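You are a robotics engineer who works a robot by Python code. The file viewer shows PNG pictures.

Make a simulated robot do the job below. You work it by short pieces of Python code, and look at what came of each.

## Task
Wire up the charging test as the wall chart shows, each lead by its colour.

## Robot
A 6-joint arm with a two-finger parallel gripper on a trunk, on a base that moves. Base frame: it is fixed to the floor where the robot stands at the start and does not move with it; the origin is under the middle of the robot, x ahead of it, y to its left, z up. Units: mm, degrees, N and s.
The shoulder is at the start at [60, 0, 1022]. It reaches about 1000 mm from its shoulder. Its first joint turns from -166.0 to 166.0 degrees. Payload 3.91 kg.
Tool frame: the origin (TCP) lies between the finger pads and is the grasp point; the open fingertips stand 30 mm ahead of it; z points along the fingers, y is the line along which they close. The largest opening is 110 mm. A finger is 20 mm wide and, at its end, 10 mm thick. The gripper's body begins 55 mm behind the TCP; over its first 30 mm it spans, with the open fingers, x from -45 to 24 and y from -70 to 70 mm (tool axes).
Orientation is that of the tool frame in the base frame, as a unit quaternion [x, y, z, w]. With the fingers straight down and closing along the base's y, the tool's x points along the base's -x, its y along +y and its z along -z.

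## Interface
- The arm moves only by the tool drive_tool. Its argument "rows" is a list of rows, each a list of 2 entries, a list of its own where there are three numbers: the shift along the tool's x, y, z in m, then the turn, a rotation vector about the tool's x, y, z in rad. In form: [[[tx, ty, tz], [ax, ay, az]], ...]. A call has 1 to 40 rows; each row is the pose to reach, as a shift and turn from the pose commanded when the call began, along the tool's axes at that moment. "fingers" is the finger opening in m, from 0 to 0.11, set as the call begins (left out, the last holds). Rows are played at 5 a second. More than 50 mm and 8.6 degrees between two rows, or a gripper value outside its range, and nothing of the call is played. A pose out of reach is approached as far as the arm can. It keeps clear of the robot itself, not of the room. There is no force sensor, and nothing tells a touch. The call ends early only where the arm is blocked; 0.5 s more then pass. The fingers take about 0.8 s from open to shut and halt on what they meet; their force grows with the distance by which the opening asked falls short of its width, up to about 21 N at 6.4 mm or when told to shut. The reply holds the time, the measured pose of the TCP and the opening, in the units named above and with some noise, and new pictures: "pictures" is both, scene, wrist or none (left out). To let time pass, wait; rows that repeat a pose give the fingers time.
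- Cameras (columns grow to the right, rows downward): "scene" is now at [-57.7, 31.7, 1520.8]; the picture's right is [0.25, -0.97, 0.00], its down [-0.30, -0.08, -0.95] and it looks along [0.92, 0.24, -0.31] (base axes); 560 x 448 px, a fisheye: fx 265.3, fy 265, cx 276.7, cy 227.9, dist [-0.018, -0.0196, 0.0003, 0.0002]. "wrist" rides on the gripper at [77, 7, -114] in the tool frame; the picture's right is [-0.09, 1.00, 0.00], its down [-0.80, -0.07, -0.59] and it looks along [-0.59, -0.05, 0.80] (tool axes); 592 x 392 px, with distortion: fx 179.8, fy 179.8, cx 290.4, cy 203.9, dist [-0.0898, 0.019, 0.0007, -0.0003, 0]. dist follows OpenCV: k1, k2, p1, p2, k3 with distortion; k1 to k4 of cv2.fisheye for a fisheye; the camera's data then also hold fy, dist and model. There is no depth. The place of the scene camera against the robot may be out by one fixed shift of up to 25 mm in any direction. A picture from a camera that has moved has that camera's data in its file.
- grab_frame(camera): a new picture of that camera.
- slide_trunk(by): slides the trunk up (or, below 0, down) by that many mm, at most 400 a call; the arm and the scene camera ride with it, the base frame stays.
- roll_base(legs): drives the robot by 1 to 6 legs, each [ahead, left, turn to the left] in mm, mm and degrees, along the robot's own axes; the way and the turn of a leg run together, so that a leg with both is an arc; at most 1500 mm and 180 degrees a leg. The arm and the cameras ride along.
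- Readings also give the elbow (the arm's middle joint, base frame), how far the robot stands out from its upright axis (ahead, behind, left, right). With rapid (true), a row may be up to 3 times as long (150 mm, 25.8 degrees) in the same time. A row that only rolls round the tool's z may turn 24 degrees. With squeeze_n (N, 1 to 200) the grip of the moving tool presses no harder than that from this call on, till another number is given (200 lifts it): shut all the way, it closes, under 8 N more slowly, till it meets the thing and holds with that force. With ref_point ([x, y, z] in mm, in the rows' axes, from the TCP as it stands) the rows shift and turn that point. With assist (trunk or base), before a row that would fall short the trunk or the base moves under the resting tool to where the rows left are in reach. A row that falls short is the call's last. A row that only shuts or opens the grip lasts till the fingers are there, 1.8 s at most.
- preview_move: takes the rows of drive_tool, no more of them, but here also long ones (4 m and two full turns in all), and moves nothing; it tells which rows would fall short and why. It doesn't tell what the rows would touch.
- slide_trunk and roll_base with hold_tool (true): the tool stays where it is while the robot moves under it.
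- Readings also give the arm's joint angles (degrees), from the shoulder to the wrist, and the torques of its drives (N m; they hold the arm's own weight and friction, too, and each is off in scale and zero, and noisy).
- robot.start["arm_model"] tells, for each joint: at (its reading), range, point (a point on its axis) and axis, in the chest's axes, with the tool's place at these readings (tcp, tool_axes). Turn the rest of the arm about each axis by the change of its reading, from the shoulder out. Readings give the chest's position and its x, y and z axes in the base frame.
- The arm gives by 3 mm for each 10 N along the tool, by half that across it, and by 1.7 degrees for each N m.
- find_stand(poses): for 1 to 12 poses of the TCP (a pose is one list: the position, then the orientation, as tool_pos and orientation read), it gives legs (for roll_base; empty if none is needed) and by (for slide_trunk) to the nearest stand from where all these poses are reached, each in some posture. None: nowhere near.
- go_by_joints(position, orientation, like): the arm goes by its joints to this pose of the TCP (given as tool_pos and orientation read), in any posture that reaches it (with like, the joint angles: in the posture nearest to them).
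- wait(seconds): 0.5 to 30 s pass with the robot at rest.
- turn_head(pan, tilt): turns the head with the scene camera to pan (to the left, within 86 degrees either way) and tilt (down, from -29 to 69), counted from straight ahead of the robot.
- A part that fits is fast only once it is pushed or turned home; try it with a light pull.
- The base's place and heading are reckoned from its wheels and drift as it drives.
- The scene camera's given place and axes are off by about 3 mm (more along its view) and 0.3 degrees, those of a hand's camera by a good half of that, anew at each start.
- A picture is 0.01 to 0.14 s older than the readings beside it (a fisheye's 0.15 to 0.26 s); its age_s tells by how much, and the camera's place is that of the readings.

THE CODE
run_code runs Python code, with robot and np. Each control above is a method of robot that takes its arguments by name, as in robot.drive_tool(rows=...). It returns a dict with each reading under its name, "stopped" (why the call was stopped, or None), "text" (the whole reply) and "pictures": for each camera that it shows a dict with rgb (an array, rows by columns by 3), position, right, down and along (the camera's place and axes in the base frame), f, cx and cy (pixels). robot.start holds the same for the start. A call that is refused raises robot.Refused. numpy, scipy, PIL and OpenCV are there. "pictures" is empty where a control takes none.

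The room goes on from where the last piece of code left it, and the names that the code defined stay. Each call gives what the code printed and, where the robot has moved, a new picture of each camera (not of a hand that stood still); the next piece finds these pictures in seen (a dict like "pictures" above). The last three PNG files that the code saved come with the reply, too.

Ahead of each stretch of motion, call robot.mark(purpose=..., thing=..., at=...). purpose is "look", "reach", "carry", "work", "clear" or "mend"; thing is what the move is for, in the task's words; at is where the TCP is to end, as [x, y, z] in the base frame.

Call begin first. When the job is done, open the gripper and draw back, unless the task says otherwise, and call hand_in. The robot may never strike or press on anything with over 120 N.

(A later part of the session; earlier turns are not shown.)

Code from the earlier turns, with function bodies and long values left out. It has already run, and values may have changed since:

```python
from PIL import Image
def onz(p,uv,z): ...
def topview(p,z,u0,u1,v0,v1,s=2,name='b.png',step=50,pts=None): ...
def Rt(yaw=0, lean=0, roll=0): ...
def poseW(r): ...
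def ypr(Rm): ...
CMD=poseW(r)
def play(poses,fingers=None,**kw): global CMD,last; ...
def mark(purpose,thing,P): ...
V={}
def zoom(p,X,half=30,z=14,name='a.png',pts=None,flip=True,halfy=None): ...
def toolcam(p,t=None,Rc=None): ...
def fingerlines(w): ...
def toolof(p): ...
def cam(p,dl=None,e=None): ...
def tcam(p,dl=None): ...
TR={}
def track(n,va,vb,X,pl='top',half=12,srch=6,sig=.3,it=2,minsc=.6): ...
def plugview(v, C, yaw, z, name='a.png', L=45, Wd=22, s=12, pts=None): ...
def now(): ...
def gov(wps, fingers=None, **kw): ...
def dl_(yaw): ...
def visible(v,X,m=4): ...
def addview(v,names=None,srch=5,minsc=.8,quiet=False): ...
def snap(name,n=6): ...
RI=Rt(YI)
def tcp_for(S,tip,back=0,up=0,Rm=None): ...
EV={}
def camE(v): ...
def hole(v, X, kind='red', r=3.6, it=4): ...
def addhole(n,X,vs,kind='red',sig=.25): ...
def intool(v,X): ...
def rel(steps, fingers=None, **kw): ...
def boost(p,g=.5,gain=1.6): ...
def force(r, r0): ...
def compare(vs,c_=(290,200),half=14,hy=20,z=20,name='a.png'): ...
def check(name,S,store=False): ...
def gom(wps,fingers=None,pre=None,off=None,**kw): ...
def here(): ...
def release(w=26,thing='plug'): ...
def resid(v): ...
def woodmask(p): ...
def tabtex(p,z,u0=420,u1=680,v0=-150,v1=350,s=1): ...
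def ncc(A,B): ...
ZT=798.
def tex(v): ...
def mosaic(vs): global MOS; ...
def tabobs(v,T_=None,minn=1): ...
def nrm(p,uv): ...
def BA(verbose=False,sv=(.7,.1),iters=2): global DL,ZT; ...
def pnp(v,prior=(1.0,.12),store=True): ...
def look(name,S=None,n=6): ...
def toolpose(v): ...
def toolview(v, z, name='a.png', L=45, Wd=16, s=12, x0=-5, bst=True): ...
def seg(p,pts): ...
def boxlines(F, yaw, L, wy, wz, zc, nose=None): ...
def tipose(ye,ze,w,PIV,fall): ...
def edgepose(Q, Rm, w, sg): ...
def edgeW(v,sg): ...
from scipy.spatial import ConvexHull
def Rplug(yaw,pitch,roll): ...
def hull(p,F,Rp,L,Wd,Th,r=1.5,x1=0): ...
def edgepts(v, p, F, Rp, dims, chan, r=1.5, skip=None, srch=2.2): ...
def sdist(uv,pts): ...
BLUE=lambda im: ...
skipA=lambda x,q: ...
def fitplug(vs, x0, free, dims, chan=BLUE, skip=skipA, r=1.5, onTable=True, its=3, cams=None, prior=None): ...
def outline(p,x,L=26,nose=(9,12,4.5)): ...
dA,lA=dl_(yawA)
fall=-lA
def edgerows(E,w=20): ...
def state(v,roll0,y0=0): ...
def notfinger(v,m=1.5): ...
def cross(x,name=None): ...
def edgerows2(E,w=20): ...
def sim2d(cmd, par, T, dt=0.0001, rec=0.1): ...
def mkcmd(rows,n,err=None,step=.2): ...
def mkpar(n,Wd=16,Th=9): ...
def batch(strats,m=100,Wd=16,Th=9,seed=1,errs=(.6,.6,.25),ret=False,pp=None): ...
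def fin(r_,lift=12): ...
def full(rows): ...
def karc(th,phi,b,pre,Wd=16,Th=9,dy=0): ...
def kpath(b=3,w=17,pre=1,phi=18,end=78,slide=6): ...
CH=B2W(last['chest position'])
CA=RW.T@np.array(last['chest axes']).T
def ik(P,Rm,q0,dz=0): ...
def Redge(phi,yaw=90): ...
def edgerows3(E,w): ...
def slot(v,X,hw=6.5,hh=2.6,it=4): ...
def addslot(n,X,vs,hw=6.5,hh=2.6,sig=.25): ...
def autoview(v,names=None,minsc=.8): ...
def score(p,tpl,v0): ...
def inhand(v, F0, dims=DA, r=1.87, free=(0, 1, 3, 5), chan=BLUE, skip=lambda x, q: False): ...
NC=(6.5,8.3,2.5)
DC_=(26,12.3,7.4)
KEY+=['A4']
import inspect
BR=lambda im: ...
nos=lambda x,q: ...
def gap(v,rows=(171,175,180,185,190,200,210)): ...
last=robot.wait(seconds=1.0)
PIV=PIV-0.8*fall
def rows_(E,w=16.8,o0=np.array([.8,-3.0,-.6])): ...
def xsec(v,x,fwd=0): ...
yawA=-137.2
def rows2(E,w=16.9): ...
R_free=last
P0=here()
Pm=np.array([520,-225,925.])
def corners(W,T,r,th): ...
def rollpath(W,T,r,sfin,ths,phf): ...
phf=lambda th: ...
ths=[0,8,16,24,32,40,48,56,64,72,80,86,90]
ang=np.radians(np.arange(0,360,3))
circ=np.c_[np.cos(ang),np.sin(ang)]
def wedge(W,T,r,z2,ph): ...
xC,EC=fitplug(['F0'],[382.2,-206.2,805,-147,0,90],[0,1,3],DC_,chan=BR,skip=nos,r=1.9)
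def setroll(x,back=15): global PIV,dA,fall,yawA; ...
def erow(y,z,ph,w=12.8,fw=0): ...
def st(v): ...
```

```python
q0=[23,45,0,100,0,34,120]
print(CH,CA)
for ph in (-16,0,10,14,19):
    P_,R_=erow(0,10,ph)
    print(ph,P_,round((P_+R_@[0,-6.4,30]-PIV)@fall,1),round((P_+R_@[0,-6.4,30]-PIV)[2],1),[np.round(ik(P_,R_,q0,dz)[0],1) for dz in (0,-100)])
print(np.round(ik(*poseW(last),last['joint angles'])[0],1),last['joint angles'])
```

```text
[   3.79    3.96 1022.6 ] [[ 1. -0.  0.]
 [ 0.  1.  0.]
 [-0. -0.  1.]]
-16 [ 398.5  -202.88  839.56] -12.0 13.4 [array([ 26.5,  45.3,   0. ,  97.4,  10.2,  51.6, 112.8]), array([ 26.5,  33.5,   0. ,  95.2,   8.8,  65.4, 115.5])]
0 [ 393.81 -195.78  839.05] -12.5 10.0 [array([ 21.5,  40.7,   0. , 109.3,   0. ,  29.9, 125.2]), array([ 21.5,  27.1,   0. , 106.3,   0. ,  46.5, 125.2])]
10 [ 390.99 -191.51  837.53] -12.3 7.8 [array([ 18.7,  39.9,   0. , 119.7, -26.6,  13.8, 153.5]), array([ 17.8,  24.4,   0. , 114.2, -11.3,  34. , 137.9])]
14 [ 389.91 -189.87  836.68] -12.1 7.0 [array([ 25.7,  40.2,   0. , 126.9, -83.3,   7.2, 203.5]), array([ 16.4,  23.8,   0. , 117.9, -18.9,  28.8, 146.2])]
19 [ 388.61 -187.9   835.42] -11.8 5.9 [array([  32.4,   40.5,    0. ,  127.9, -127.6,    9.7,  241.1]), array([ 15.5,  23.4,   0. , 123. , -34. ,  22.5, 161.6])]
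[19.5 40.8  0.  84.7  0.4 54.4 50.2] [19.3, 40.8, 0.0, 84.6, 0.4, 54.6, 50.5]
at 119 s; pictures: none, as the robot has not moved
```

```python
for dz in (-120,-150):
    print('dz',dz)
    for ph in (-16,0,14,19):
        P_,R_=erow(0,10,ph); print(ph,np.round(ik(P_,R_,q0,dz)[0],1))
    for P_,y_ in (([672,-253,872],1),([432,-128,831],-105),([394,-117,831],-105),([655,320,872],1),([657,124,872],1)):
        q_,e_=ik(np.array(P_,float),Rt(y_),[20,45,0,80,0,50,-y_],dz); print(P_,np.round(q_,1),round(e_,2))
```

```text
dz -120
-16 [ 26.5  31.4   0.   94.2   8.6  68.4 116. ]
0 [ 21.5  24.8   0.  105.2   0.   50.  125.2]
14 [ 16.3  21.    0.  116.4 -16.8  32.9 143.8]
19 [ 14.9  20.4   0.  121.1 -28.6  26.9 156.2]
[672, -253, 872] [ 17.3  53.1   0.   48.8   0.   78.1 -18.2] 0.0
[432, -128, 831] [ 10.1  26.3   0.  104.7  -0.   48.9  95. ] 0.0
[394, -117, 831] [  9.4  22.2   0.  111.   -0.   46.7  95.7] 0.0
[655, 320, 872] [-33.7  54.7   0.   45.7  -0.1  79.5  32.8] 0.0
[657, 124, 872] [-17.6  46.    0.   62.1  -0.   71.8  16.7] 0.0
dz -150
-16 [ 26.5  28.6   0.   92.6   8.4  72.9 116.8]
0 [ 21.5  21.6   0.  103.2   0.   55.2 125.2]
14 [ 16.1  17.2   0.  114.  -14.5  39.  141. ]
19 [ 14.4  16.2   0.  118.4 -23.5  33.3 150.6]
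[672, -253, 872] [ 17.3  51.7   0.   46.4   0.   81.8 -18.2] 0.0
[432, -128, 831] [ 10.1  23.    0.  102.9  -0.   54.   95. ] 0.0
[394, -117, 831] [  9.4  18.6   0.  109.1  -0.   52.2  95.7] 0.0
[655, 320, 872] [-33.7  53.4   0.   43.3  -0.1  83.3  32.8] 0.0
[657, 124, 872] [-17.6  44.3   0.   60.   -0.   75.6  16.7] 0.0
at 119 s; pictures: none, as the robot has not moved
```

```python
Ph,Rh=erow(-10.6,52,-16)
mark('reach','blue lead, USB-C plug',Ph)
before=now(); c0=CMD
r=robot.slide_trunk(by=-120,hold_tool=True); last=r; print(r['text'])
after=now(); print(before[0],after[0],ypr(before[1]),ypr(after[1]))
look('F1')
print(toolpose('F0')[0],toolpose('F1')[0])
```

```text
time_s: 121.3
tool_pos: [1021.5, -270.8, 924.8]
orientation: [0.403, 0.915, 0.003, -0.002]
width: 26.0
joint angles: [19.3, 31.6, 0.0, 77.1, 0.3, 71.2, 50.5]
joint torques: [0.11, -17.55, -0.97, -7.0, -0.87, -0.03, 0.09]
elbow: [695.1, -223.5, 1294.8]
trunk travel left (down, up): [-317.0, 223.0]
robot x, y, heading: [453.6, -259.9, 22.4]
stands out: [589.0, 280.0, 280.0, 280.0]
chest position: [456.7, -257.4, 902.6]
chest axes: [[0.9245, 0.3813, -0.001], [-0.3813, 0.9245, 0.0006], [0.0012, -0.0002, 1.0]]
head pan, tilt: [-25.0, 38.1]
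[ 521.38 -226.78  925.93] [ 521.46 -226.89  926.25] [-69.96  -0.41   0.28] [-69.82  -0.39   0.24]
F1 pnp (4, 24, 0.15, ['bk1']) model-cmd [ 2.39 -4.41  0.34] ylr [-69.74  -0.37   0.18] 
[ 521.62 -227.01  925.57] [ 521.7  -227.16  925.87]
at 121 s; pictures: scene, wrist
```

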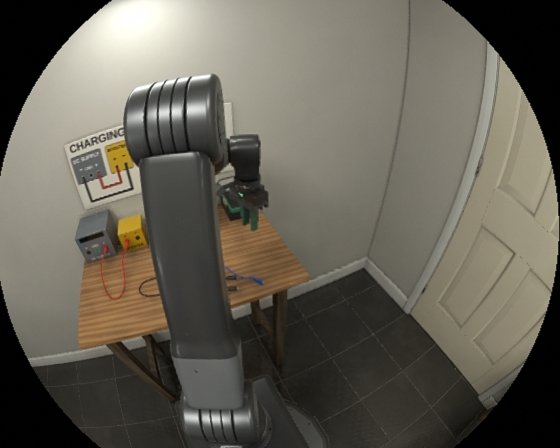

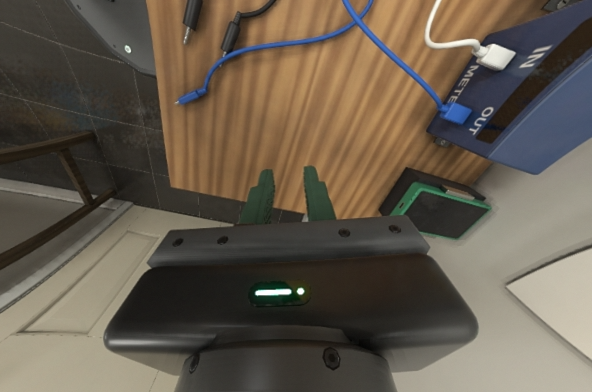

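```python
CH=CH-np.array([0,0,120.])
OFF=np.array([1.4,-3.0,-.3])
wps=[(Ph+[30,-8,25],Rt(-125,0,-11)),(Ph,Rh)]
r=gom(wps,fingers=13.0)
look('F2')
xC,EC=fitplug(['F0','F2'],xC[:6],[0,1,3,5],DC_,chan=BR,skip=nos,r=1.9)
x2,_=fitplug(['F2'],[*xC[:5],90],[0,1,3],DC_,chan=BR,skip=notfinger('F2'),r=1.9)
R_free=last; st('F2')
zoom(boost(camE('F2')),xC[:3]-10*dA,36,13,'a.png',pts=outline(camE('F2'),xC,26,NC));
```

```text
t 124.4 P [ 393.92 -195.39  881.  ] ylr [-146.78    0.07  -16.15] w 13.1 stop None 
  q [25.5, 26.7, 0.0, 93.1, 8.6, 74.3, 118.0] tq [0.25, -14.86, -0.75, -5.62, -0.58, 0.2, 0.14]
  err [ 2.66 -4.36 -0.86] rows 13
F2 pnp (1, 19, 0.11, ['bk1']) model-cmd [ 1.86 -9.06 -0.79] ylr [-146.79    0.08  -16.18] 
fit [ 382.93 -207.09  805.53 -147.21    0.    106.1    12.3     7.4     1.9 ] sd [0.18 0.15 0.56 1.23] rms 0.76 n 59
fit [ 378.9  -210.69  805.2  -149.69    0.     90.     12.3     7.4     1.9 ] sd [0.84 0.36 1.54] rms 0.52 n 31
edge2 (y,z,fw) [-5.04 51.41  3.  ] edge1 [-17.62  55.06] tool-cmd [ 1.95 -9.23 -0.85] F [-0. -0. -0.]
at 124 s; pictures: scene, wrist, a.png
```

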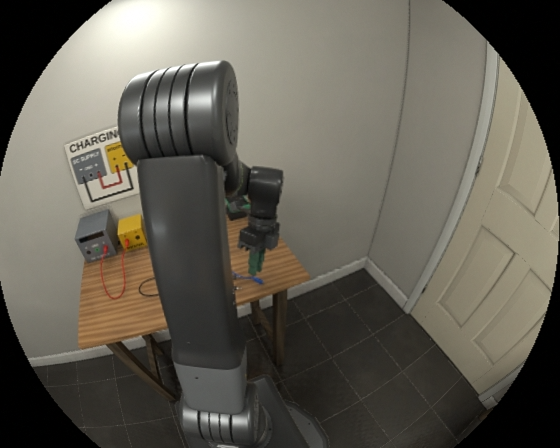

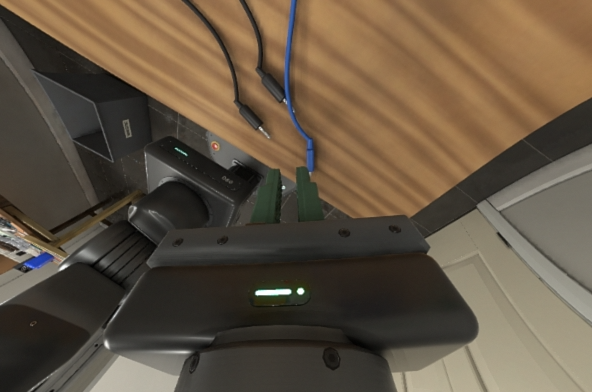

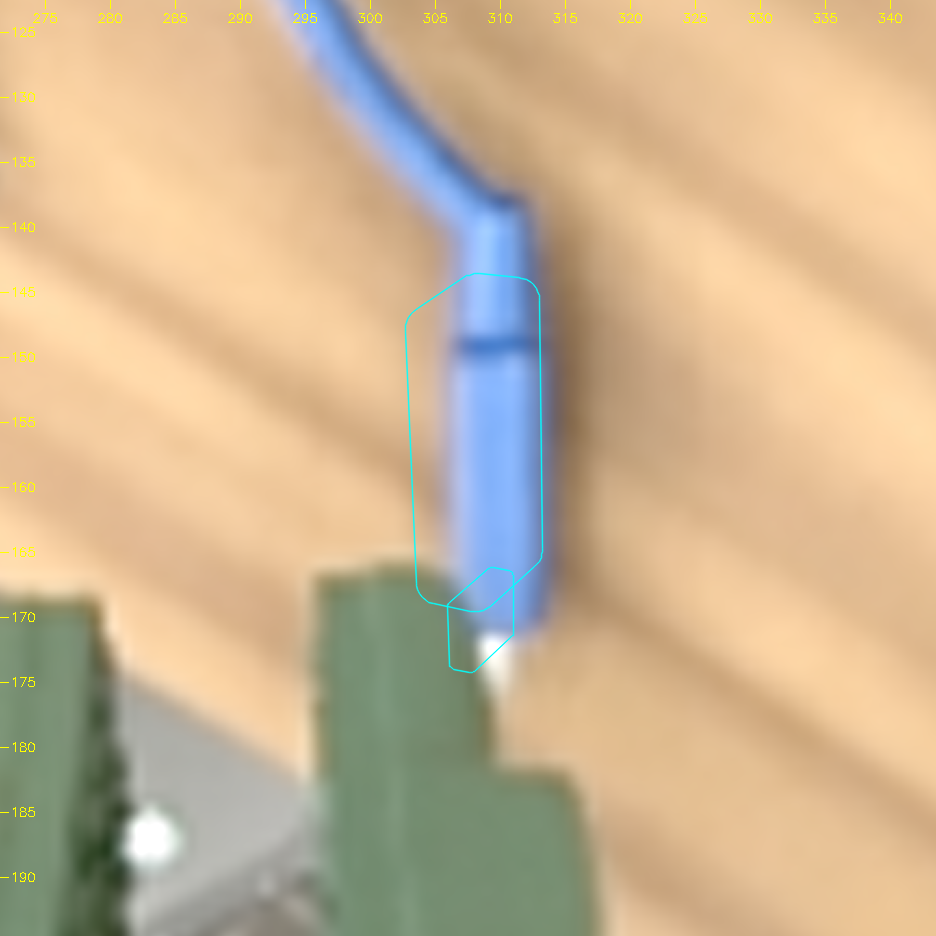

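```python
print('EV',EV['F2'],resid('F2'),'| F0',EV['F0'],resid('F0'))
for n in ('bC','bA','bk1'):
    TR[n]['dead']=True
    for v in ('F0','F1','F2'): TR[n]['obs'].pop(v,None)
print([n for n in TR if 'F2' in TR[n]['obs']],[n for n in TR if 'F0' in TR[n]['obs']])
for v in ('F0','F2'):
    print(pnp(v),resid(v)); print(v,'model-cmd',toolof(V[v])[0]-V[v]['cmd'][0])
ims=[topview(camE(v),ZT+6,350,480,-240,-90,4,'b.png',step=10) for v in ('D1','F0','F2')]
Image.fromarray(np.hstack(ims)).save('b.png')
```

```text
EV [ 0.55 -4.9   0.14 -0.05 -0.05  0.05] {} | F0 [ 0.24 -0.17 -0.39 -0.04  0.06  0.09] {'tIN': [-0.1, -0.1], 'tOUT': [-0.2, 0.0], 'MET': [0.3, -0.1]}
[] ['tIN', 'tOUT', 'MET']
(array([ 0.24,  0.01, -0.5 , -0.06,  0.05,  0.06]), 3, 24, 0.13, []) {'tIN': [-0.1, -0.1], 'tOUT': [-0.2, 0.1], 'MET': [0.2, -0.1]}
F0 model-cmd [ 2.08 -4.08  0.43]
(array([ 0.88, -0.34,  0.19, -0.01, -0.02,  0.03]), 0, 19, 0.04, []) {}
F2 model-cmd [ 1.31 -4.16 -0.93]
at 124 s; pictures: b.png
```

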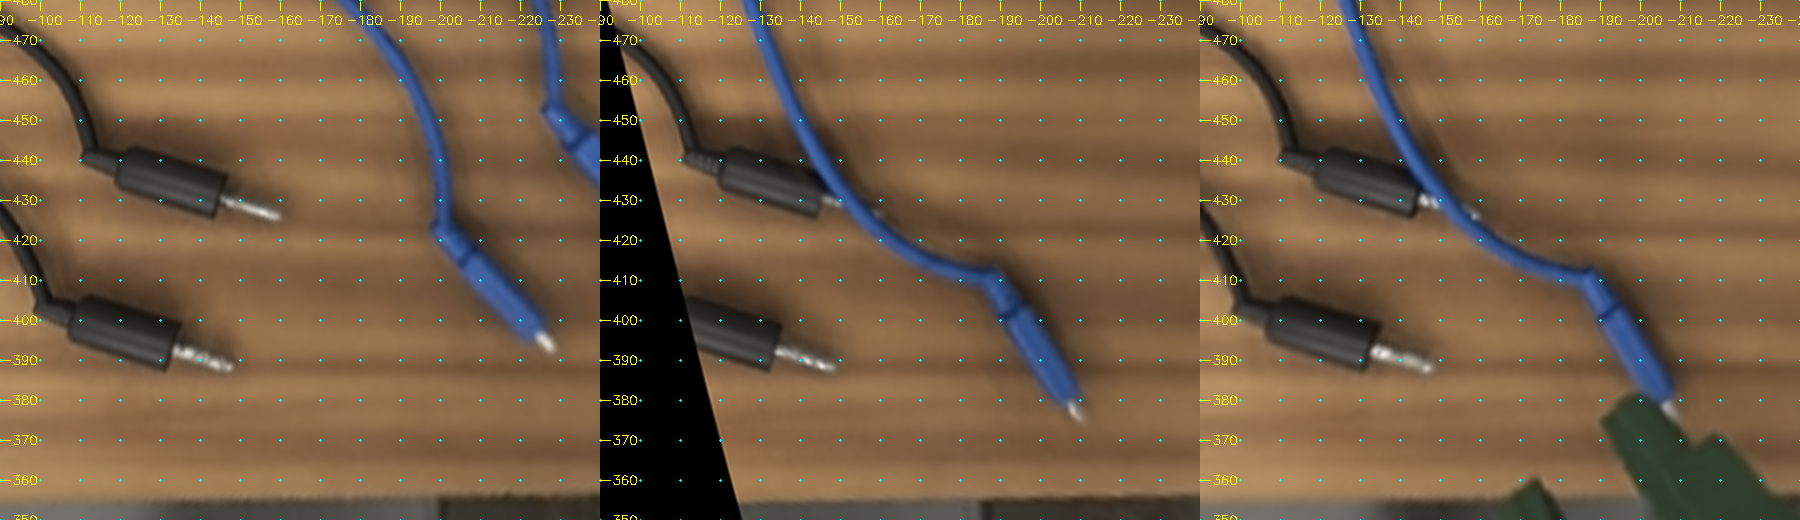

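```python
track('bk2','F2','D1',[394,-128,ZT+8],half=13)
track('bk3','F2','D1',[440,-117,ZT+7],half=12)
KEY+=['F0','F2']
BA(['bk','OUT'])
for v in ('F0','F2'):
    print(v,EV[v], toolpose(v)[0]-V[v]['cmd'][0])
    fitplug([v],[382.2,-206.2,805,-147,0,90],[0,1,3,7],DC_,chan=BR,skip=notfinger(v),r=1.9)
sk=notfinger('F2')
xC,EC=fitplug(['F0','F2'],[382.2,-206.2,805,-147,0,90],[0,1,3,5,7],DC_,chan=BR,skip=lambda x,q:x[0]<-24 or (q[0]>260 and sk(x,q)),r=1.9)
x2,_=fitplug(['F2'],[*xC[:5],90],[0,1,3],DC_,chan=BR,skip=sk,r=1.9)
im=[zoom(camE(v),xC[:3]-10*dA,20,12,None,pts=outline(camE(v),xC,26,NC)+list(EC[v]),halfy=26) for v in ('F0','F2')]
Image.fromarray(np.hstack(im)).save('a.png')
```

```text
bk2 0.98 [ 400.3  -131.77  818.82] [array([ 0.1, -0.4]), array([-0.1,  0.4])]
bk3 0.99 [ 442.   -119.24  811.55] [array([ 0.2, -0.4]), array([-0.2,  0.4])]
DL [-0.49  1.55 -0.53 -0.08  0.01 -0.01] ZT 799.28 sd [0.3  0.21 0.6  0.04 0.05 0.08 0.78] cost 48.1 n 1226 table rms [0.04 0.29]
  OUT [ 690.58 -130.52  844.44] sd [0.5  0.57 0.78] 0.1
  bk1 [ 435.72 -132.18  807.5 ] sd [0.52 0.43 1.56] 0.1
  bk2 [ 397.41 -129.77  812.21] sd [3.94 2.49 8.57] 0.0
  bk3 [ 441.48 -117.88  807.95] sd [1.76 2.8  8.09] 0.0
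F0 [-0.05  0.   -0.44 -0.05  0.03  0.05] [ 2.03 -4.17  0.04]
fit [ 382.05 -206.    805.43 -146.56    0.     90.     12.3     7.19    1.9 ] sd [0.18 0.14 0.56 0.12] rms 0.17 n 46
F2 [ 0.54 -0.17  0.21 -0.01 -0.03  0.02] [ 1.91 -4.38 -0.77]
fit [ 379.74 -206.3   805.43 -147.45    0.     90.     12.3     6.06    1.9 ] sd [0.65 0.33 0.64 0.14] rms 0.03 n 33
fit [ 381.98 -205.48  805.66 -147.11    0.     79.66   12.3     7.11    1.9 ] sd [0.2  0.15 0.53 0.99 0.12] rms 0.3 n 86
fit [ 378.68 -205.8   805.43 -150.59    0.     90.     12.3     7.4     1.9 ] sd [1.03 0.43 1.46] rms 0.5 n 32
at 124 s; pictures: a.png
```

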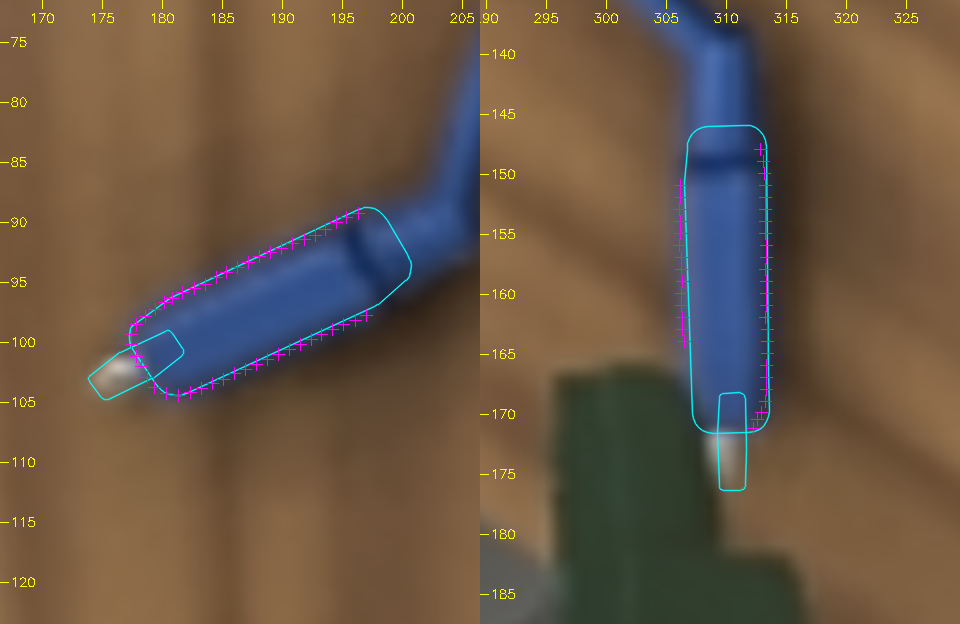

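```python
for n in ('bk2','bk3'):
    TR[n]['X']=np.array(onz(camE('F2'),TR[n]['obs']['F2'],ZT+7.5)).ravel(); TR[n]['obs'].pop('D1'); print(TR[n]['X'])
for ro in (76,80,84):
    x2,_=fitplug(['F2'],[382,-205.5,805,-147.1,0,ro],[0,1,3,7],DC_,chan=BR,skip=lambda x,q:x[0]<-24 or (q[0]<309 and q[1]>164),r=1.9)
x2,_=fitplug(['F2'],[382,-205.5,805,-147.1,0,81],[0,1,3],(26,12.3,7.3),chan=BR,skip=lambda x,q:x[0]<-24 or (q[0]<309 and q[1]>164),r=1.9)
yawA=-147.2; dA=np.array([np.cos(np.radians(yawA)),np.sin(np.radians(yawA)),0]); fall=np.array([-dA[1],dA[0],0])
cen=x2[:3]-15.5*Rplug(*x2[3:6])[:,0]; cen[2]=ZT
PIV=cen-fall*corners(12.3,7.4,1.9,9).mean(0)[0]; print(PIV,corners(12.3,7.4,1.9,9))
RPc=rollpath(12.3,7.4,1.9,2.0,[9,16,24,32,40,48,56,64,72,80,86,90],phf); print(np.round(RPc,1))
OFF=toolpose('F2')[0]-V['F2']['cmd'][0]
mark('work','roll the blue USB-C plug flat',erow(7.2,8.6,14)[0])
r=gom([erow(RPc[0,1],18.6,-16,13.1)],v=20,acc=.5)
look('F3'); R_free=last; st('F3'); print(resid('F3'))
zoom(boost(camE('F3'),.6,1.3),(298,172),30,16,'a.png',pts=outline(camE('F3'),x2,26,NC));
```

```text
[ 394.92 -128.04  806.78]
[ 441.29 -117.46  806.78]
fit [ 381.82 -204.69  805.72 -148.08    0.     76.     12.3     7.28    1.9 ] sd [0.21 0.17 0.6  0.12] rms 0.09 n 40
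fit [ 382.01 -204.91  805.68 -147.44    0.     80.     12.3     7.42    1.9 ] sd [0.19 0.16 0.59 0.13] rms 0.08 n 40
fit [ 381.94 -205.09  805.57 -146.99    0.     84.     12.3     6.89    1.9 ] sd [0.21 0.15 0.58 0.13] rms 0.09 n 41
fit [ 381.96 -204.95  805.65 -147.4     0.     81.     12.3     7.3     1.9 ] sd [0.19 0.15 0.54] rms 0.07 n 40
[ 396.48 -198.88  799.28] [[-1.6   1.9 ]
 [-0.27 10.3 ]
 [-3.83 10.86]
 [-5.16  2.46]]
[[  9.   -8.7  14.7 -16. ]
 [ 16.   -7.2  14.4 -16. ]
 [ 24.   -5.5  14.1 -13. ]
 [ 32.   -3.7  13.6  -9. ]
 [ 40.   -2.   13.   -5.5]
 [ 48.   -0.3  12.3  -2. ]
 [ 56.    1.4  11.4   1.5]
 [ 64.    3.   10.5   5. ]
 [ 72.    4.4   9.4   8. ]
 [ 80.    5.7   8.3  11. ]
 [ 86.    6.6   7.4  13. ]
 [ 90.    7.2   6.9  14. ]]
t 125.7 P [ 393.52 -190.58  849.  ] ylr [-147.3     0.04  -16.36] w 13.1 stop None 
  q [25.3, 29.5, 0.0, 95.4, 9.0, 69.2, 117.8] tq [0.57, -15.07, -0.72, -5.07, -0.62, 0.25, 0.05]
  err [ 2.42 -1.46 -0.21] rows 4
F3 pnp (2, 23, 0.05, []) model-cmd [ 1.54 -3.26 -0.39] ylr [-147.37    0.15  -16.3 ] 
edge2 (y,z,fw) [-9.95 19.06 -0.11] edge1 [-22.52  22.74] tool-cmd [ 1.46 -3.34 -0.32] F [-0. -0. -0.]
{'bk2': [-0.1, -0.0], 'bk3': [0.1, 0.1]}
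at 126 s; pictures: scene, wrist, a.png
```

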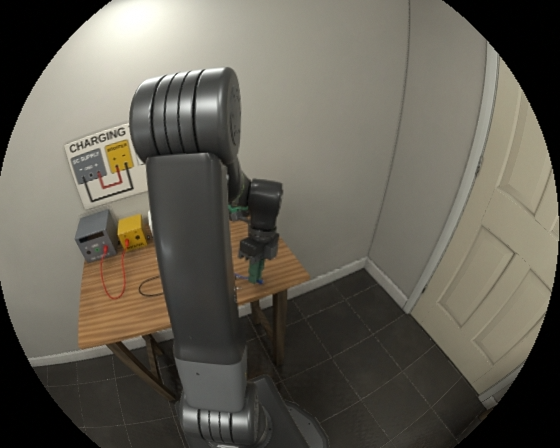

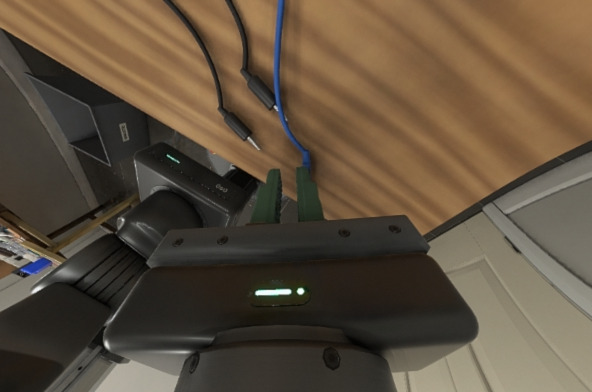

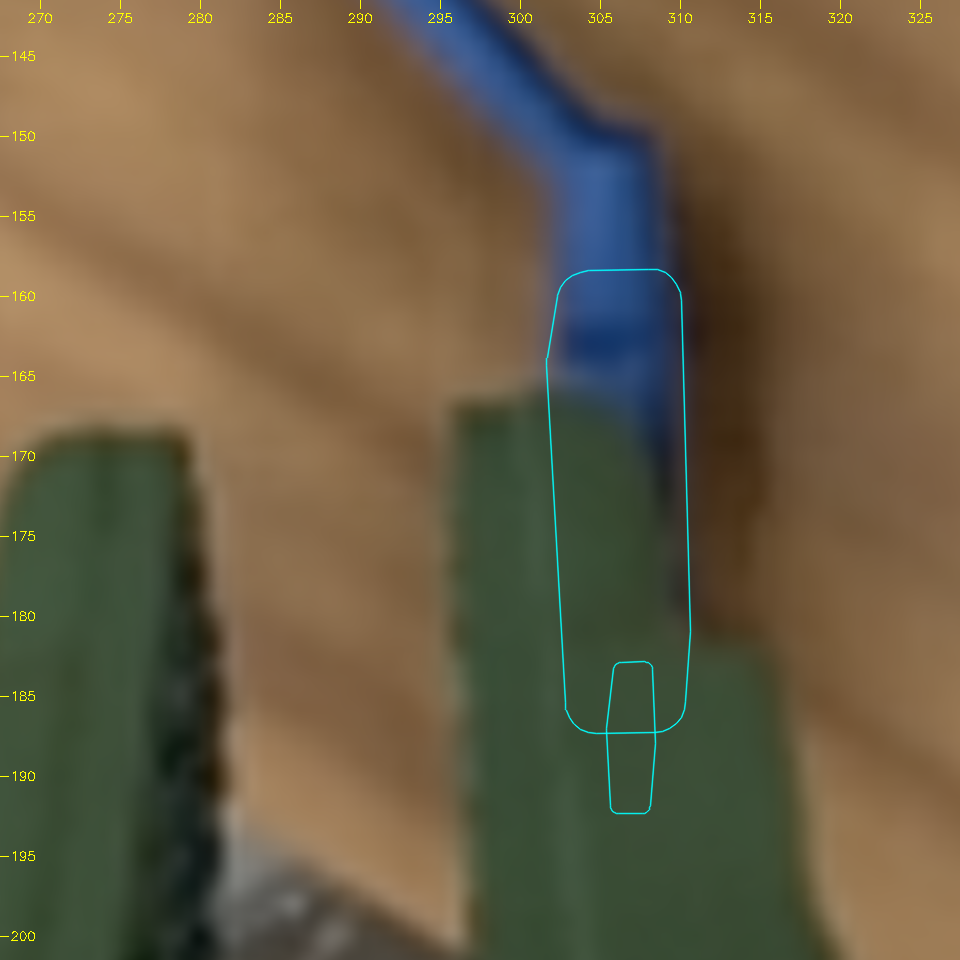

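```python
o1=toolpose('F3')[0]-V['F3']['cmd'][0]
itf=np.interp(RPc[:,0],[9,24,32,40,48,56,80,90],[1.8,1.8,1.4,1.0,.7,.5,.4,0])
E=[(RPc[0,1],17.0,-16)]+[(y+.02*(ph+16),z+1.5-i,ph) for (th,y,z,ph),i in zip(RPc,itf)]
print(np.round(E,1))
def rows2(E,w=13.1,fw=0): return [(erow(y,z,ph,w,fw)[0]-o1,erow(y,z,ph,w)[1]) for y,z,ph in E]
play(rows2(E))
look('F4'); st('F4'); print(resid('F4'))
xx,E_=fitplug(['F4'],[*(PIV+15.5*dA+5.3*fall)[:2],ZT+4,yawA,0,2],[0,1,3,5],DC_,chan=BR,r=1.9,skip=notfinger('F4'))
print((xx[:3]-PIV)@fall,(xx[:3]-PIV)@dA)
zoom(boost(camE('F4'),.6,1.3),(289,174),26,18,'a.png',pts=outline(camE('F4'),xx,26,NC));
```

```text
[[ -8.7  17.  -16. ]
 [ -8.7  14.4 -16. ]
 [ -7.2  14.1 -16. ]
 [ -5.4  13.8 -13. ]
 [ -3.6  13.7  -9. ]
 [ -1.8  13.5  -5.5]
 [  0.   13.1  -2. ]
 [  1.8  12.4   1.5]
 [  3.4  11.5   5. ]
 [  4.9  10.5   8. ]
 [  6.3   9.4  11. ]
 [  7.2   8.8  13. ]
 [  7.8   8.4  14. ]]
t 128.6 P [ 394.09 -193.4   835.5 ] ylr [-147.12    0.09   13.82] w 13.1 stop None 
  q [16.4, 21.9, 0.0, 115.4, -16.7, 33.4, 144.0] tq [0.11, -11.97, -0.87, -4.24, -0.79, -0.17, 0.12]
  err [ 2.06 -2.52 -0.06] rows 13
F4 pnp (2, 23, 0.11, ['bk3']) model-cmd [ 1.16 -3.27 -0.06] ylr [-147.18    0.1    13.83] 
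edge2 (y,z,fw) [7.3  8.59 0.33] edge1 [-5.42  5.46] tool-cmd [ 1.01 -3.16 -0.05] F [-2.21  2.23  6.27]
{'bk2': [-0.2, -0.2]}
fit [ 386.16 -210.81  803.06 -149.27    0.      1.14   12.3     7.4     1.9 ] sd [0.16 0.23 0.53 4.83] rms 0.06 n 32
4.429526817888427 15.13703548223258
at 129 s; pictures: scene, wrist, a.png
```

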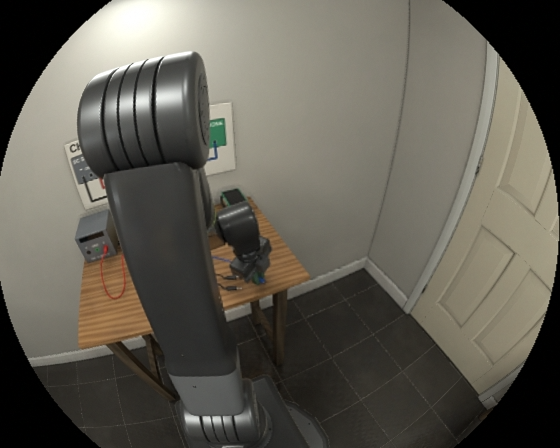

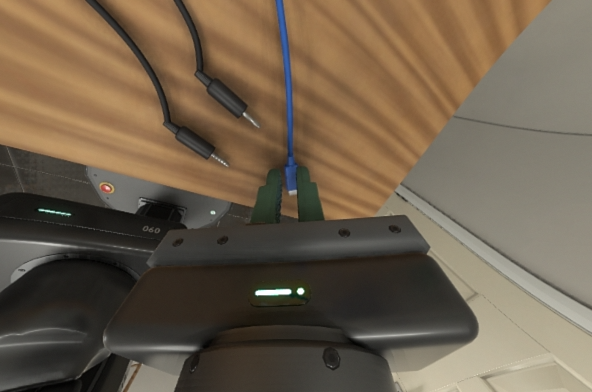

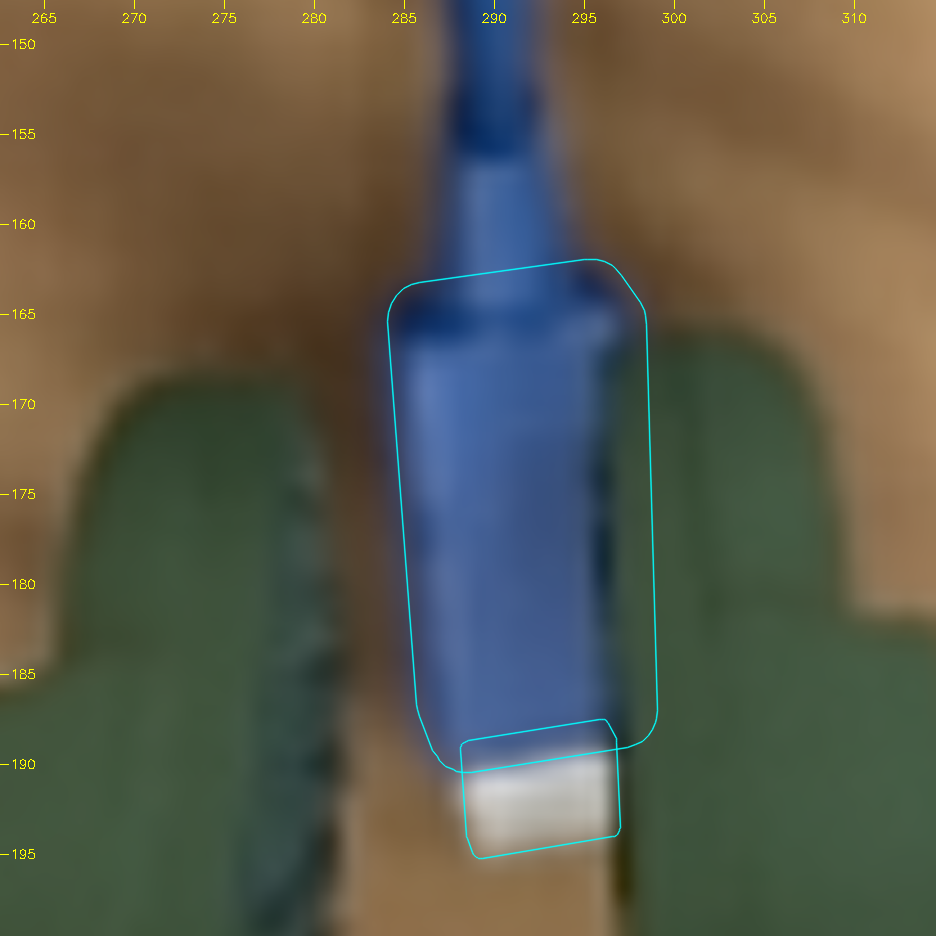

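```python
o1=toolpose('F4')[0]-V['F4']['cmd'][0]
yawA=-148.6
play(rows2([(7.8,9.5,16),(9.6,9.6,18),(11.4,9.5,18),(13.0,9.4,18)],fw=0))
look('F5'); st('F5'); print(resid('F5'))
xx,E_=fitplug(['F5'],[*(PIV+15.3*dA+6.3*fall)[:2],ZT+4,-149,0,10],[0,1,3,5],DC_,chan=BR,r=1.9,skip=lambda x,q:x[0]<-24)
print((xx[:3]-PIV)@fall,(xx[:3]-PIV)@dA)
im=[zoom(boost(camE(v),.6,1.3),(289,176),18,18,None,halfy=26,pts=outline(camE(v),xx,26,NC) if k else None) for k,v in enumerate(('F5','F5'))]
Image.fromarray(np.hstack(im)).save('a.png')
```

```text
t 129.7 P [ 397.17 -195.1   835.8 ] ylr [-148.77    0.12   18.11] w 13.1 stop None 
  q [15.5, 21.8, 0.0, 118.2, -25.8, 29.3, 154.7] tq [0.46, -11.02, -0.9, -4.46, -0.58, -0.16, 0.07]
  err [ 2.58 -1.43  0.47] rows 4
F5 pnp (2, 22, 0.07, ['bk2']) model-cmd [ 1.33 -3.82  0.28] ylr [-148.84    0.04   17.92] 
edge2 (y,z,fw) [13.46  9.71  0.25] edge1 [1.   5.68] tool-cmd [ 1.14 -3.67  0.28] F [-2.79  2.87  8.78]
{'bk3': [0.2, -0.1]}
fit [ 389.29 -214.16  803.78 -146.56    0.     11.32   12.3     7.4     1.9 ] sd [0.2  0.37 0.9  5.49] rms 0.41 n 57
8.948263605083838 14.325488825347117
at 130 s; pictures: scene, wrist, a.png
```

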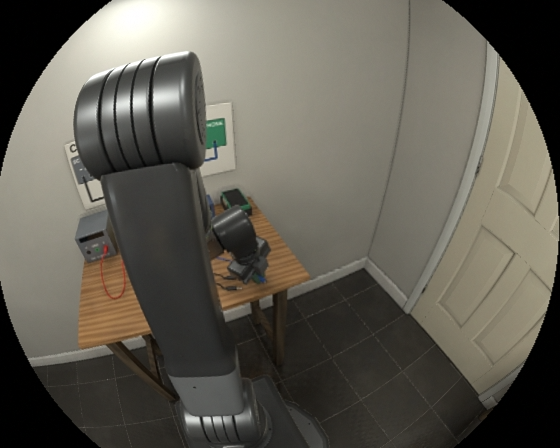

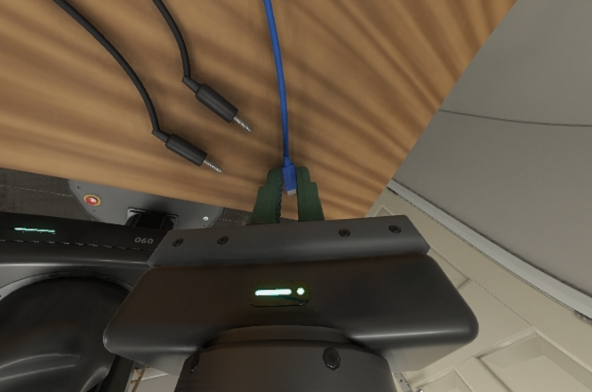

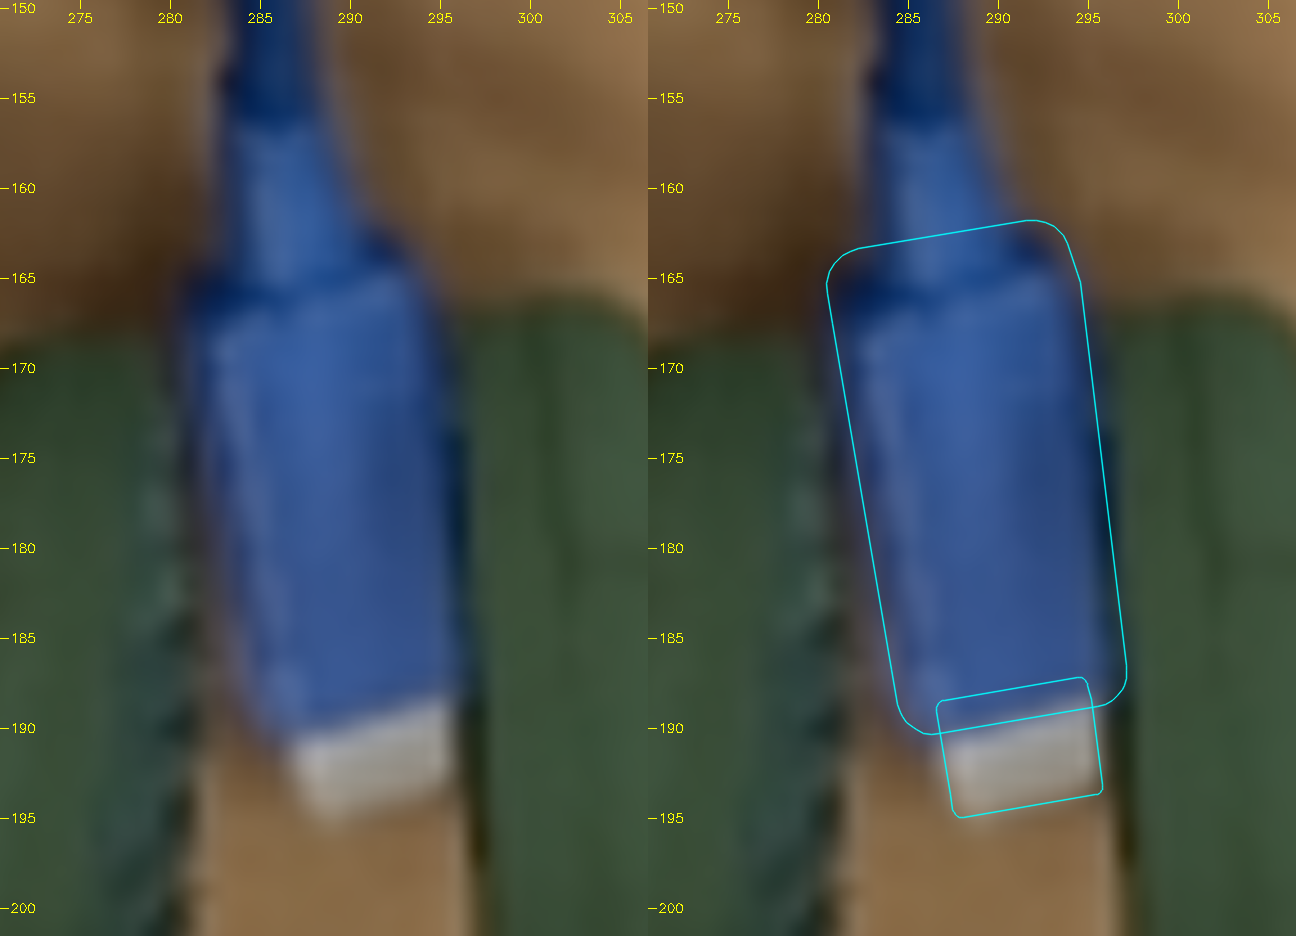

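```python
ims=[]
for ro in (0,8):
    xx,E_=fitplug(['F5'],[*(PIV+14.5*dA+9*fall)[:2],ZT+4,-145.5,0,ro],[0,1,3],DC_,chan=BR,r=1.9,skip=lambda x,q:x[0]<-24 or (q[0]>294 and q[1]>166))
    P_,R_=toolpose('F5'); Rp=Rplug(*xx[3:6])
    print('front y',(xx[:3]-PIV)@fall,'fw',(xx[:3]-PIV)@dA,[np.round(R_.T@(xx[:3]+Rp@[x,0,0]-P_),2) for x in (-4,-14,-24)])
    e=[np.array([P_+R_@[x,sg*13.1/2-.3,30.5] for x in(-10,10)]) for sg in(-1,1)]
    ims.append(zoom(boost(camE('F5'),.5,1.7),(289,176),16,18,None,halfy=26,pts=outline(camE('F5'),xx,26,NC)+e))
Image.fromarray(np.hstack(ims)).save('a.png')
```

```text
fit [ 389.02 -215.02  802.98 -146.49    0.      0.     12.3     7.4     1.9 ] sd [0.13 0.14 0.55] rms 0.2 n 34
front y 9.521630977127915 fw 15.018074173133714 [array([-10.88,   0.9 ,  34.6 ]), array([-0.88,  0.51, 34.46]), array([ 9.11,  0.13, 34.33])]
fit [ 389.1  -214.65  803.55 -146.46    0.      8.     12.3     7.4     1.9 ] sd [0.13 0.14 0.52] rms 0.1 n 33
front y 9.254543857334328 fw 14.74376389928563 [array([-10.61,   0.82,  33.97]), array([-0.62,  0.42, 33.83]), array([ 9.37,  0.03, 33.69])]
at 130 s; pictures: a.png
```

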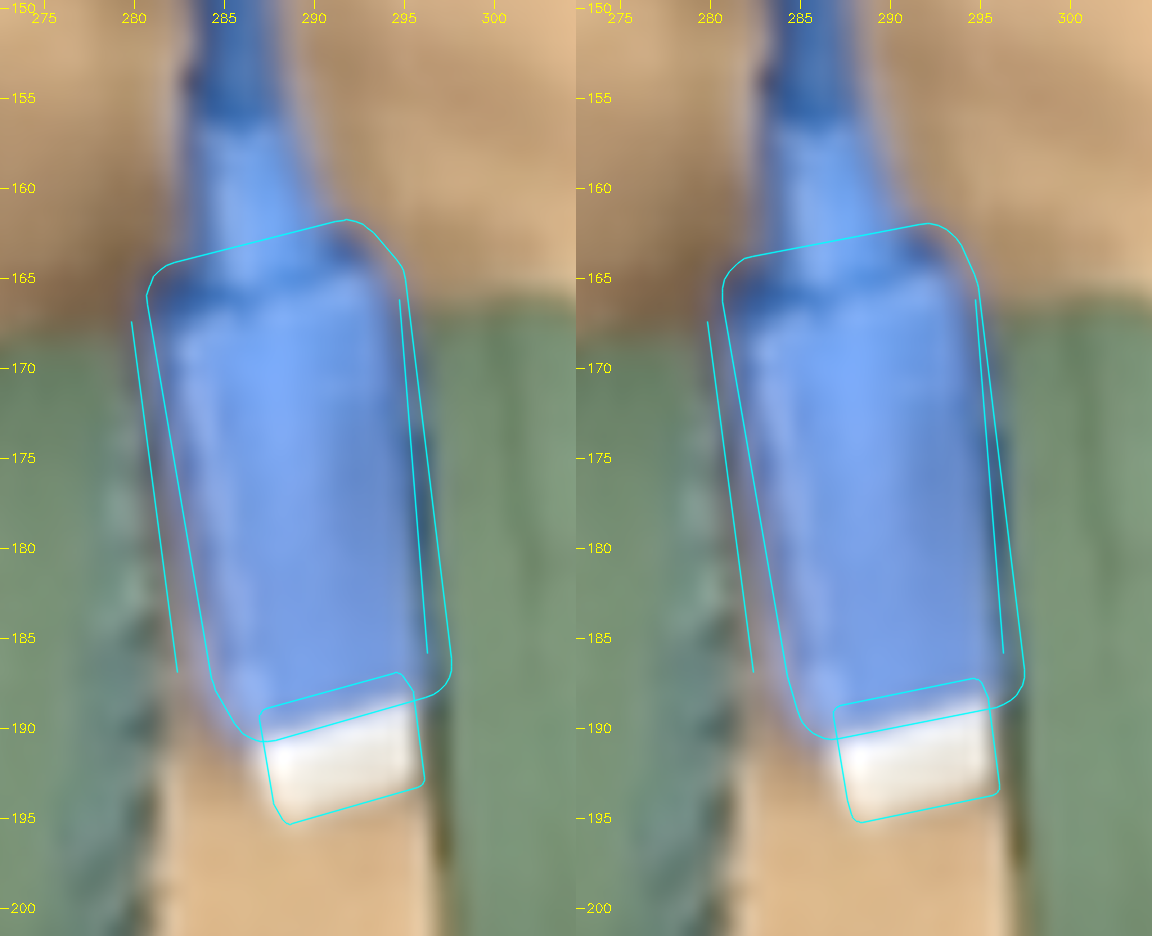

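```python
o1=toolpose('F5')[0]-V['F5']['cmd'][0]
rw=[]
for yw,e in ((-146.8,(14.8,9.7,18)),(-145.2,(16.2,9.7,18))):
    yawA=yw; rw+=rows2([e],fw=-.5)
play(rw)
look('F6'); st('F6'); print(resid('F6'))
ims=[]
for ro in (2,14):
    xx,E_=fitplug(['F6'],[*(PIV+14.5*dA+11*fall)[:2],ZT+4,-145,0,ro],[0,1,3],DC_,chan=BR,r=1.9,skip=lambda x,q:x[0]<-24 or (q[0]>294 and q[1]>166))
    P_,R_=toolpose('F6'); Rp=Rplug(*xx[3:6])
    print('front y',(xx[:3]-PIV)@fall,'fw',(xx[:3]-PIV)@dA,[np.round(R_.T@(xx[:3]+Rp@[x,0,0]-P_),2) for x in (-4,-14,-24)])
    ims.append(zoom(boost(camE('F6'),.5,1.7),(289,176),14,16,None,halfy=26,pts=outline(camE('F6'),xx,26,NC)))
ims.append(zoom(boost(camE('F6'),.5,1.7),(289,176),14,16,None,halfy=26))
Image.fromarray(np.hstack(ims)).save('a.png')
```

```text
t 131.2 P [ 398.37 -198.51  834.  ] ylr [-144.98    0.09   17.91] w 13.1 stop None 
  q [16.3, 22.1, 0.0, 117.9, -24.4, 28.1, 149.3] tq [0.54, -11.44, -0.55, -4.47, -0.68, -0.15, 0.04]
  err [ 2.51 -2.44 -1.3 ] rows 2
F6 pnp (2, 24, 0.1, ['bk2']) model-cmd [ 2.18 -4.39 -1.15] ylr [-145.34    0.11   17.96] 
edge2 (y,z,fw) [17.16  8.3  -0.75] edge1 [4.71 4.26] tool-cmd [ 1.95 -4.3  -1.11] F [-2.82  3.12  8.16]
{'bk3': [0.2, -0.0]}
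fit [ 391.02 -217.31  803.13 -145.38    0.      2.     12.3     7.4     1.9 ] sd [0.14 0.15 0.62] rms 0.15 n 31
front y 12.526938983252563 fw 14.577009120508755 [array([-11.16,  -0.  ,  32.67]), array([-1.16,  0.01, 32.66]), array([ 8.84,  0.02, 32.64])]
fit [ 391.28 -216.87  803.95 -144.84    0.     14.     12.3     7.4     1.9 ] sd [0.18 0.18 0.61] rms 0.22 n 30
front y 12.296430923407955 fw 14.12137040103879 [array([-10.7 ,   0.01,  31.81]), array([-0.7 , -0.07, 31.76]), array([ 9.3 , -0.14, 31.72])]
at 131 s; pictures: scene, wrist, a.png
```

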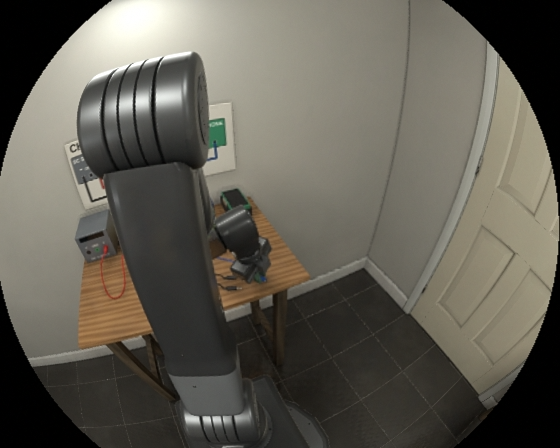

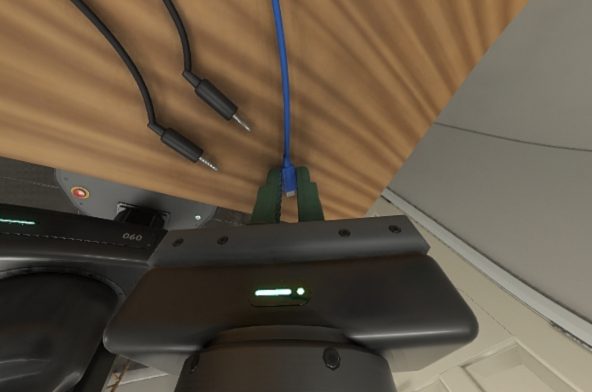

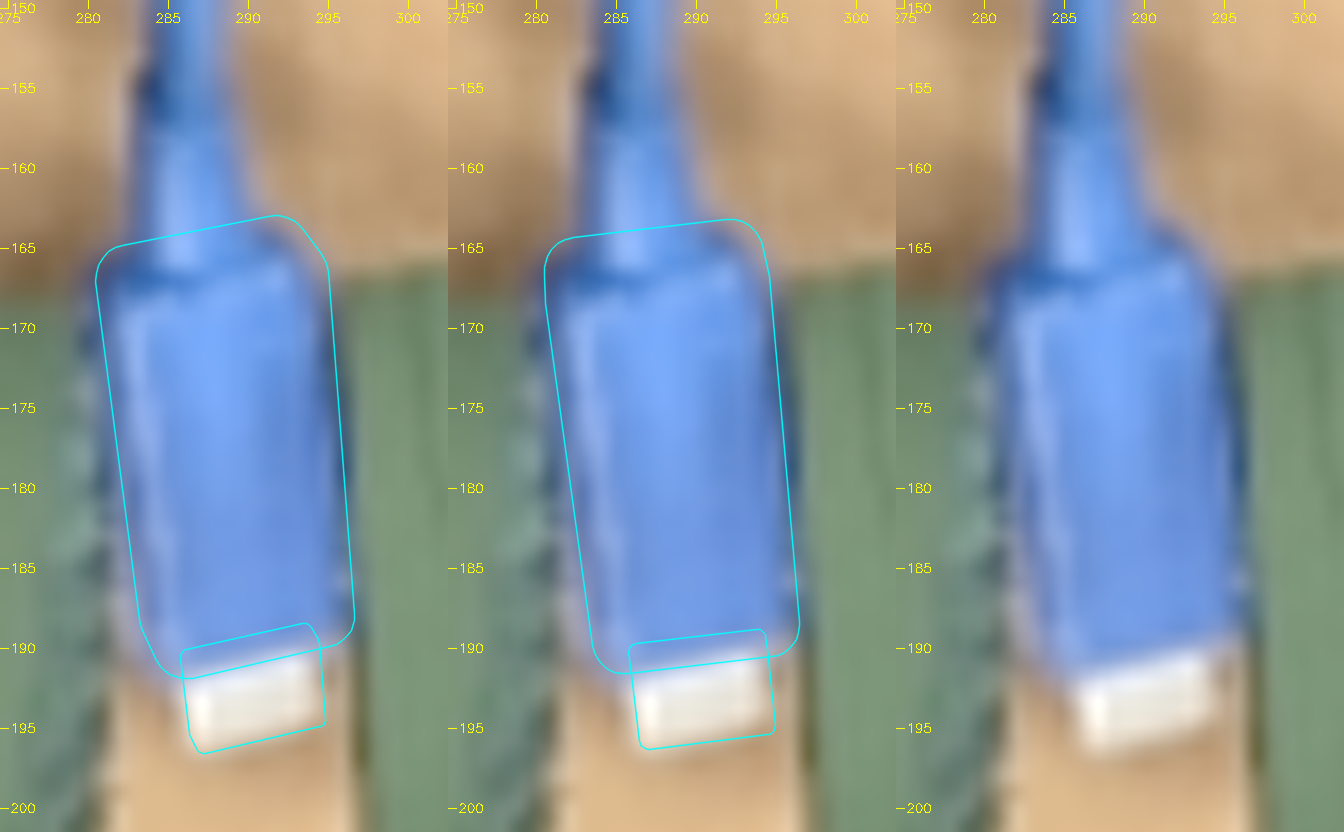

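```python
o1=toolpose('F6')[0]-V['F6']['cmd'][0]; o1[2]=-.7
yawA=-145.3
rw=rows2([(17.7,8.1,13),(18.3,6.9,8),(18.7,5.1,3),(18.9,3.5,0),(18.9,2.4,0)],fw=-1.8)
mark('reach','blue lead, USB-C plug',rw[-1][0]+o1)
play(rw)
look('F7'); st('F7'); print(resid('F7'))
xx,E_=fitplug(['F7'],[*(PIV+14.5*dA+12.6*fall)[:2],ZT+4,-145.3,0,0],[0,1,3],DC_,chan=BR,r=1.9,skip=lambda x,q:False)
print(intool('F7',xx[:3]))
Image.fromarray(np.hstack([zoom(boost(camE('F7'),.5,1.7),(289,182),16,18,None,halfy=26,pts=p_) for p_ in (None,outline(camE('F7'),xx,26,NC))])).save('a.png')
```

```text
t 132.6 P [ 404.81 -206.77  831.7 ] ylr [-145.17   -0.06   -0.36] w 13.1 stop None 
  q [22.3, 27.3, 0.0, 102.7, 0.3, 50.0, 122.7] tq [0.44, -13.95, -0.69, -4.66, -0.79, -0.03, 0.14]
  err [ 2.09 -2.42 -0.68] rows 5
F7 pnp (2, 23, 0.06, []) model-cmd [ 2.14 -3.9  -0.58] ylr [-145.21   -0.12   -0.32] 
edge2 (y,z,fw) [18.38  2.54 -2.18] edge1 [5.29 2.61] tool-cmd [ 2.02 -3.84 -0.53] F [-0.58  1.27  2.62]
{'bk2': [-0.1, 0.0], 'bk3': [0.1, 0.0]}
fit [ 391.41 -217.43  802.98 -144.63    0.      0.     12.3     7.4     1.9 ] sd [0.11 0.11 0.41] rms 0.3 n 71
[-16.29   0.11  28.84]
at 133 s; pictures: scene, wrist, a.png
```

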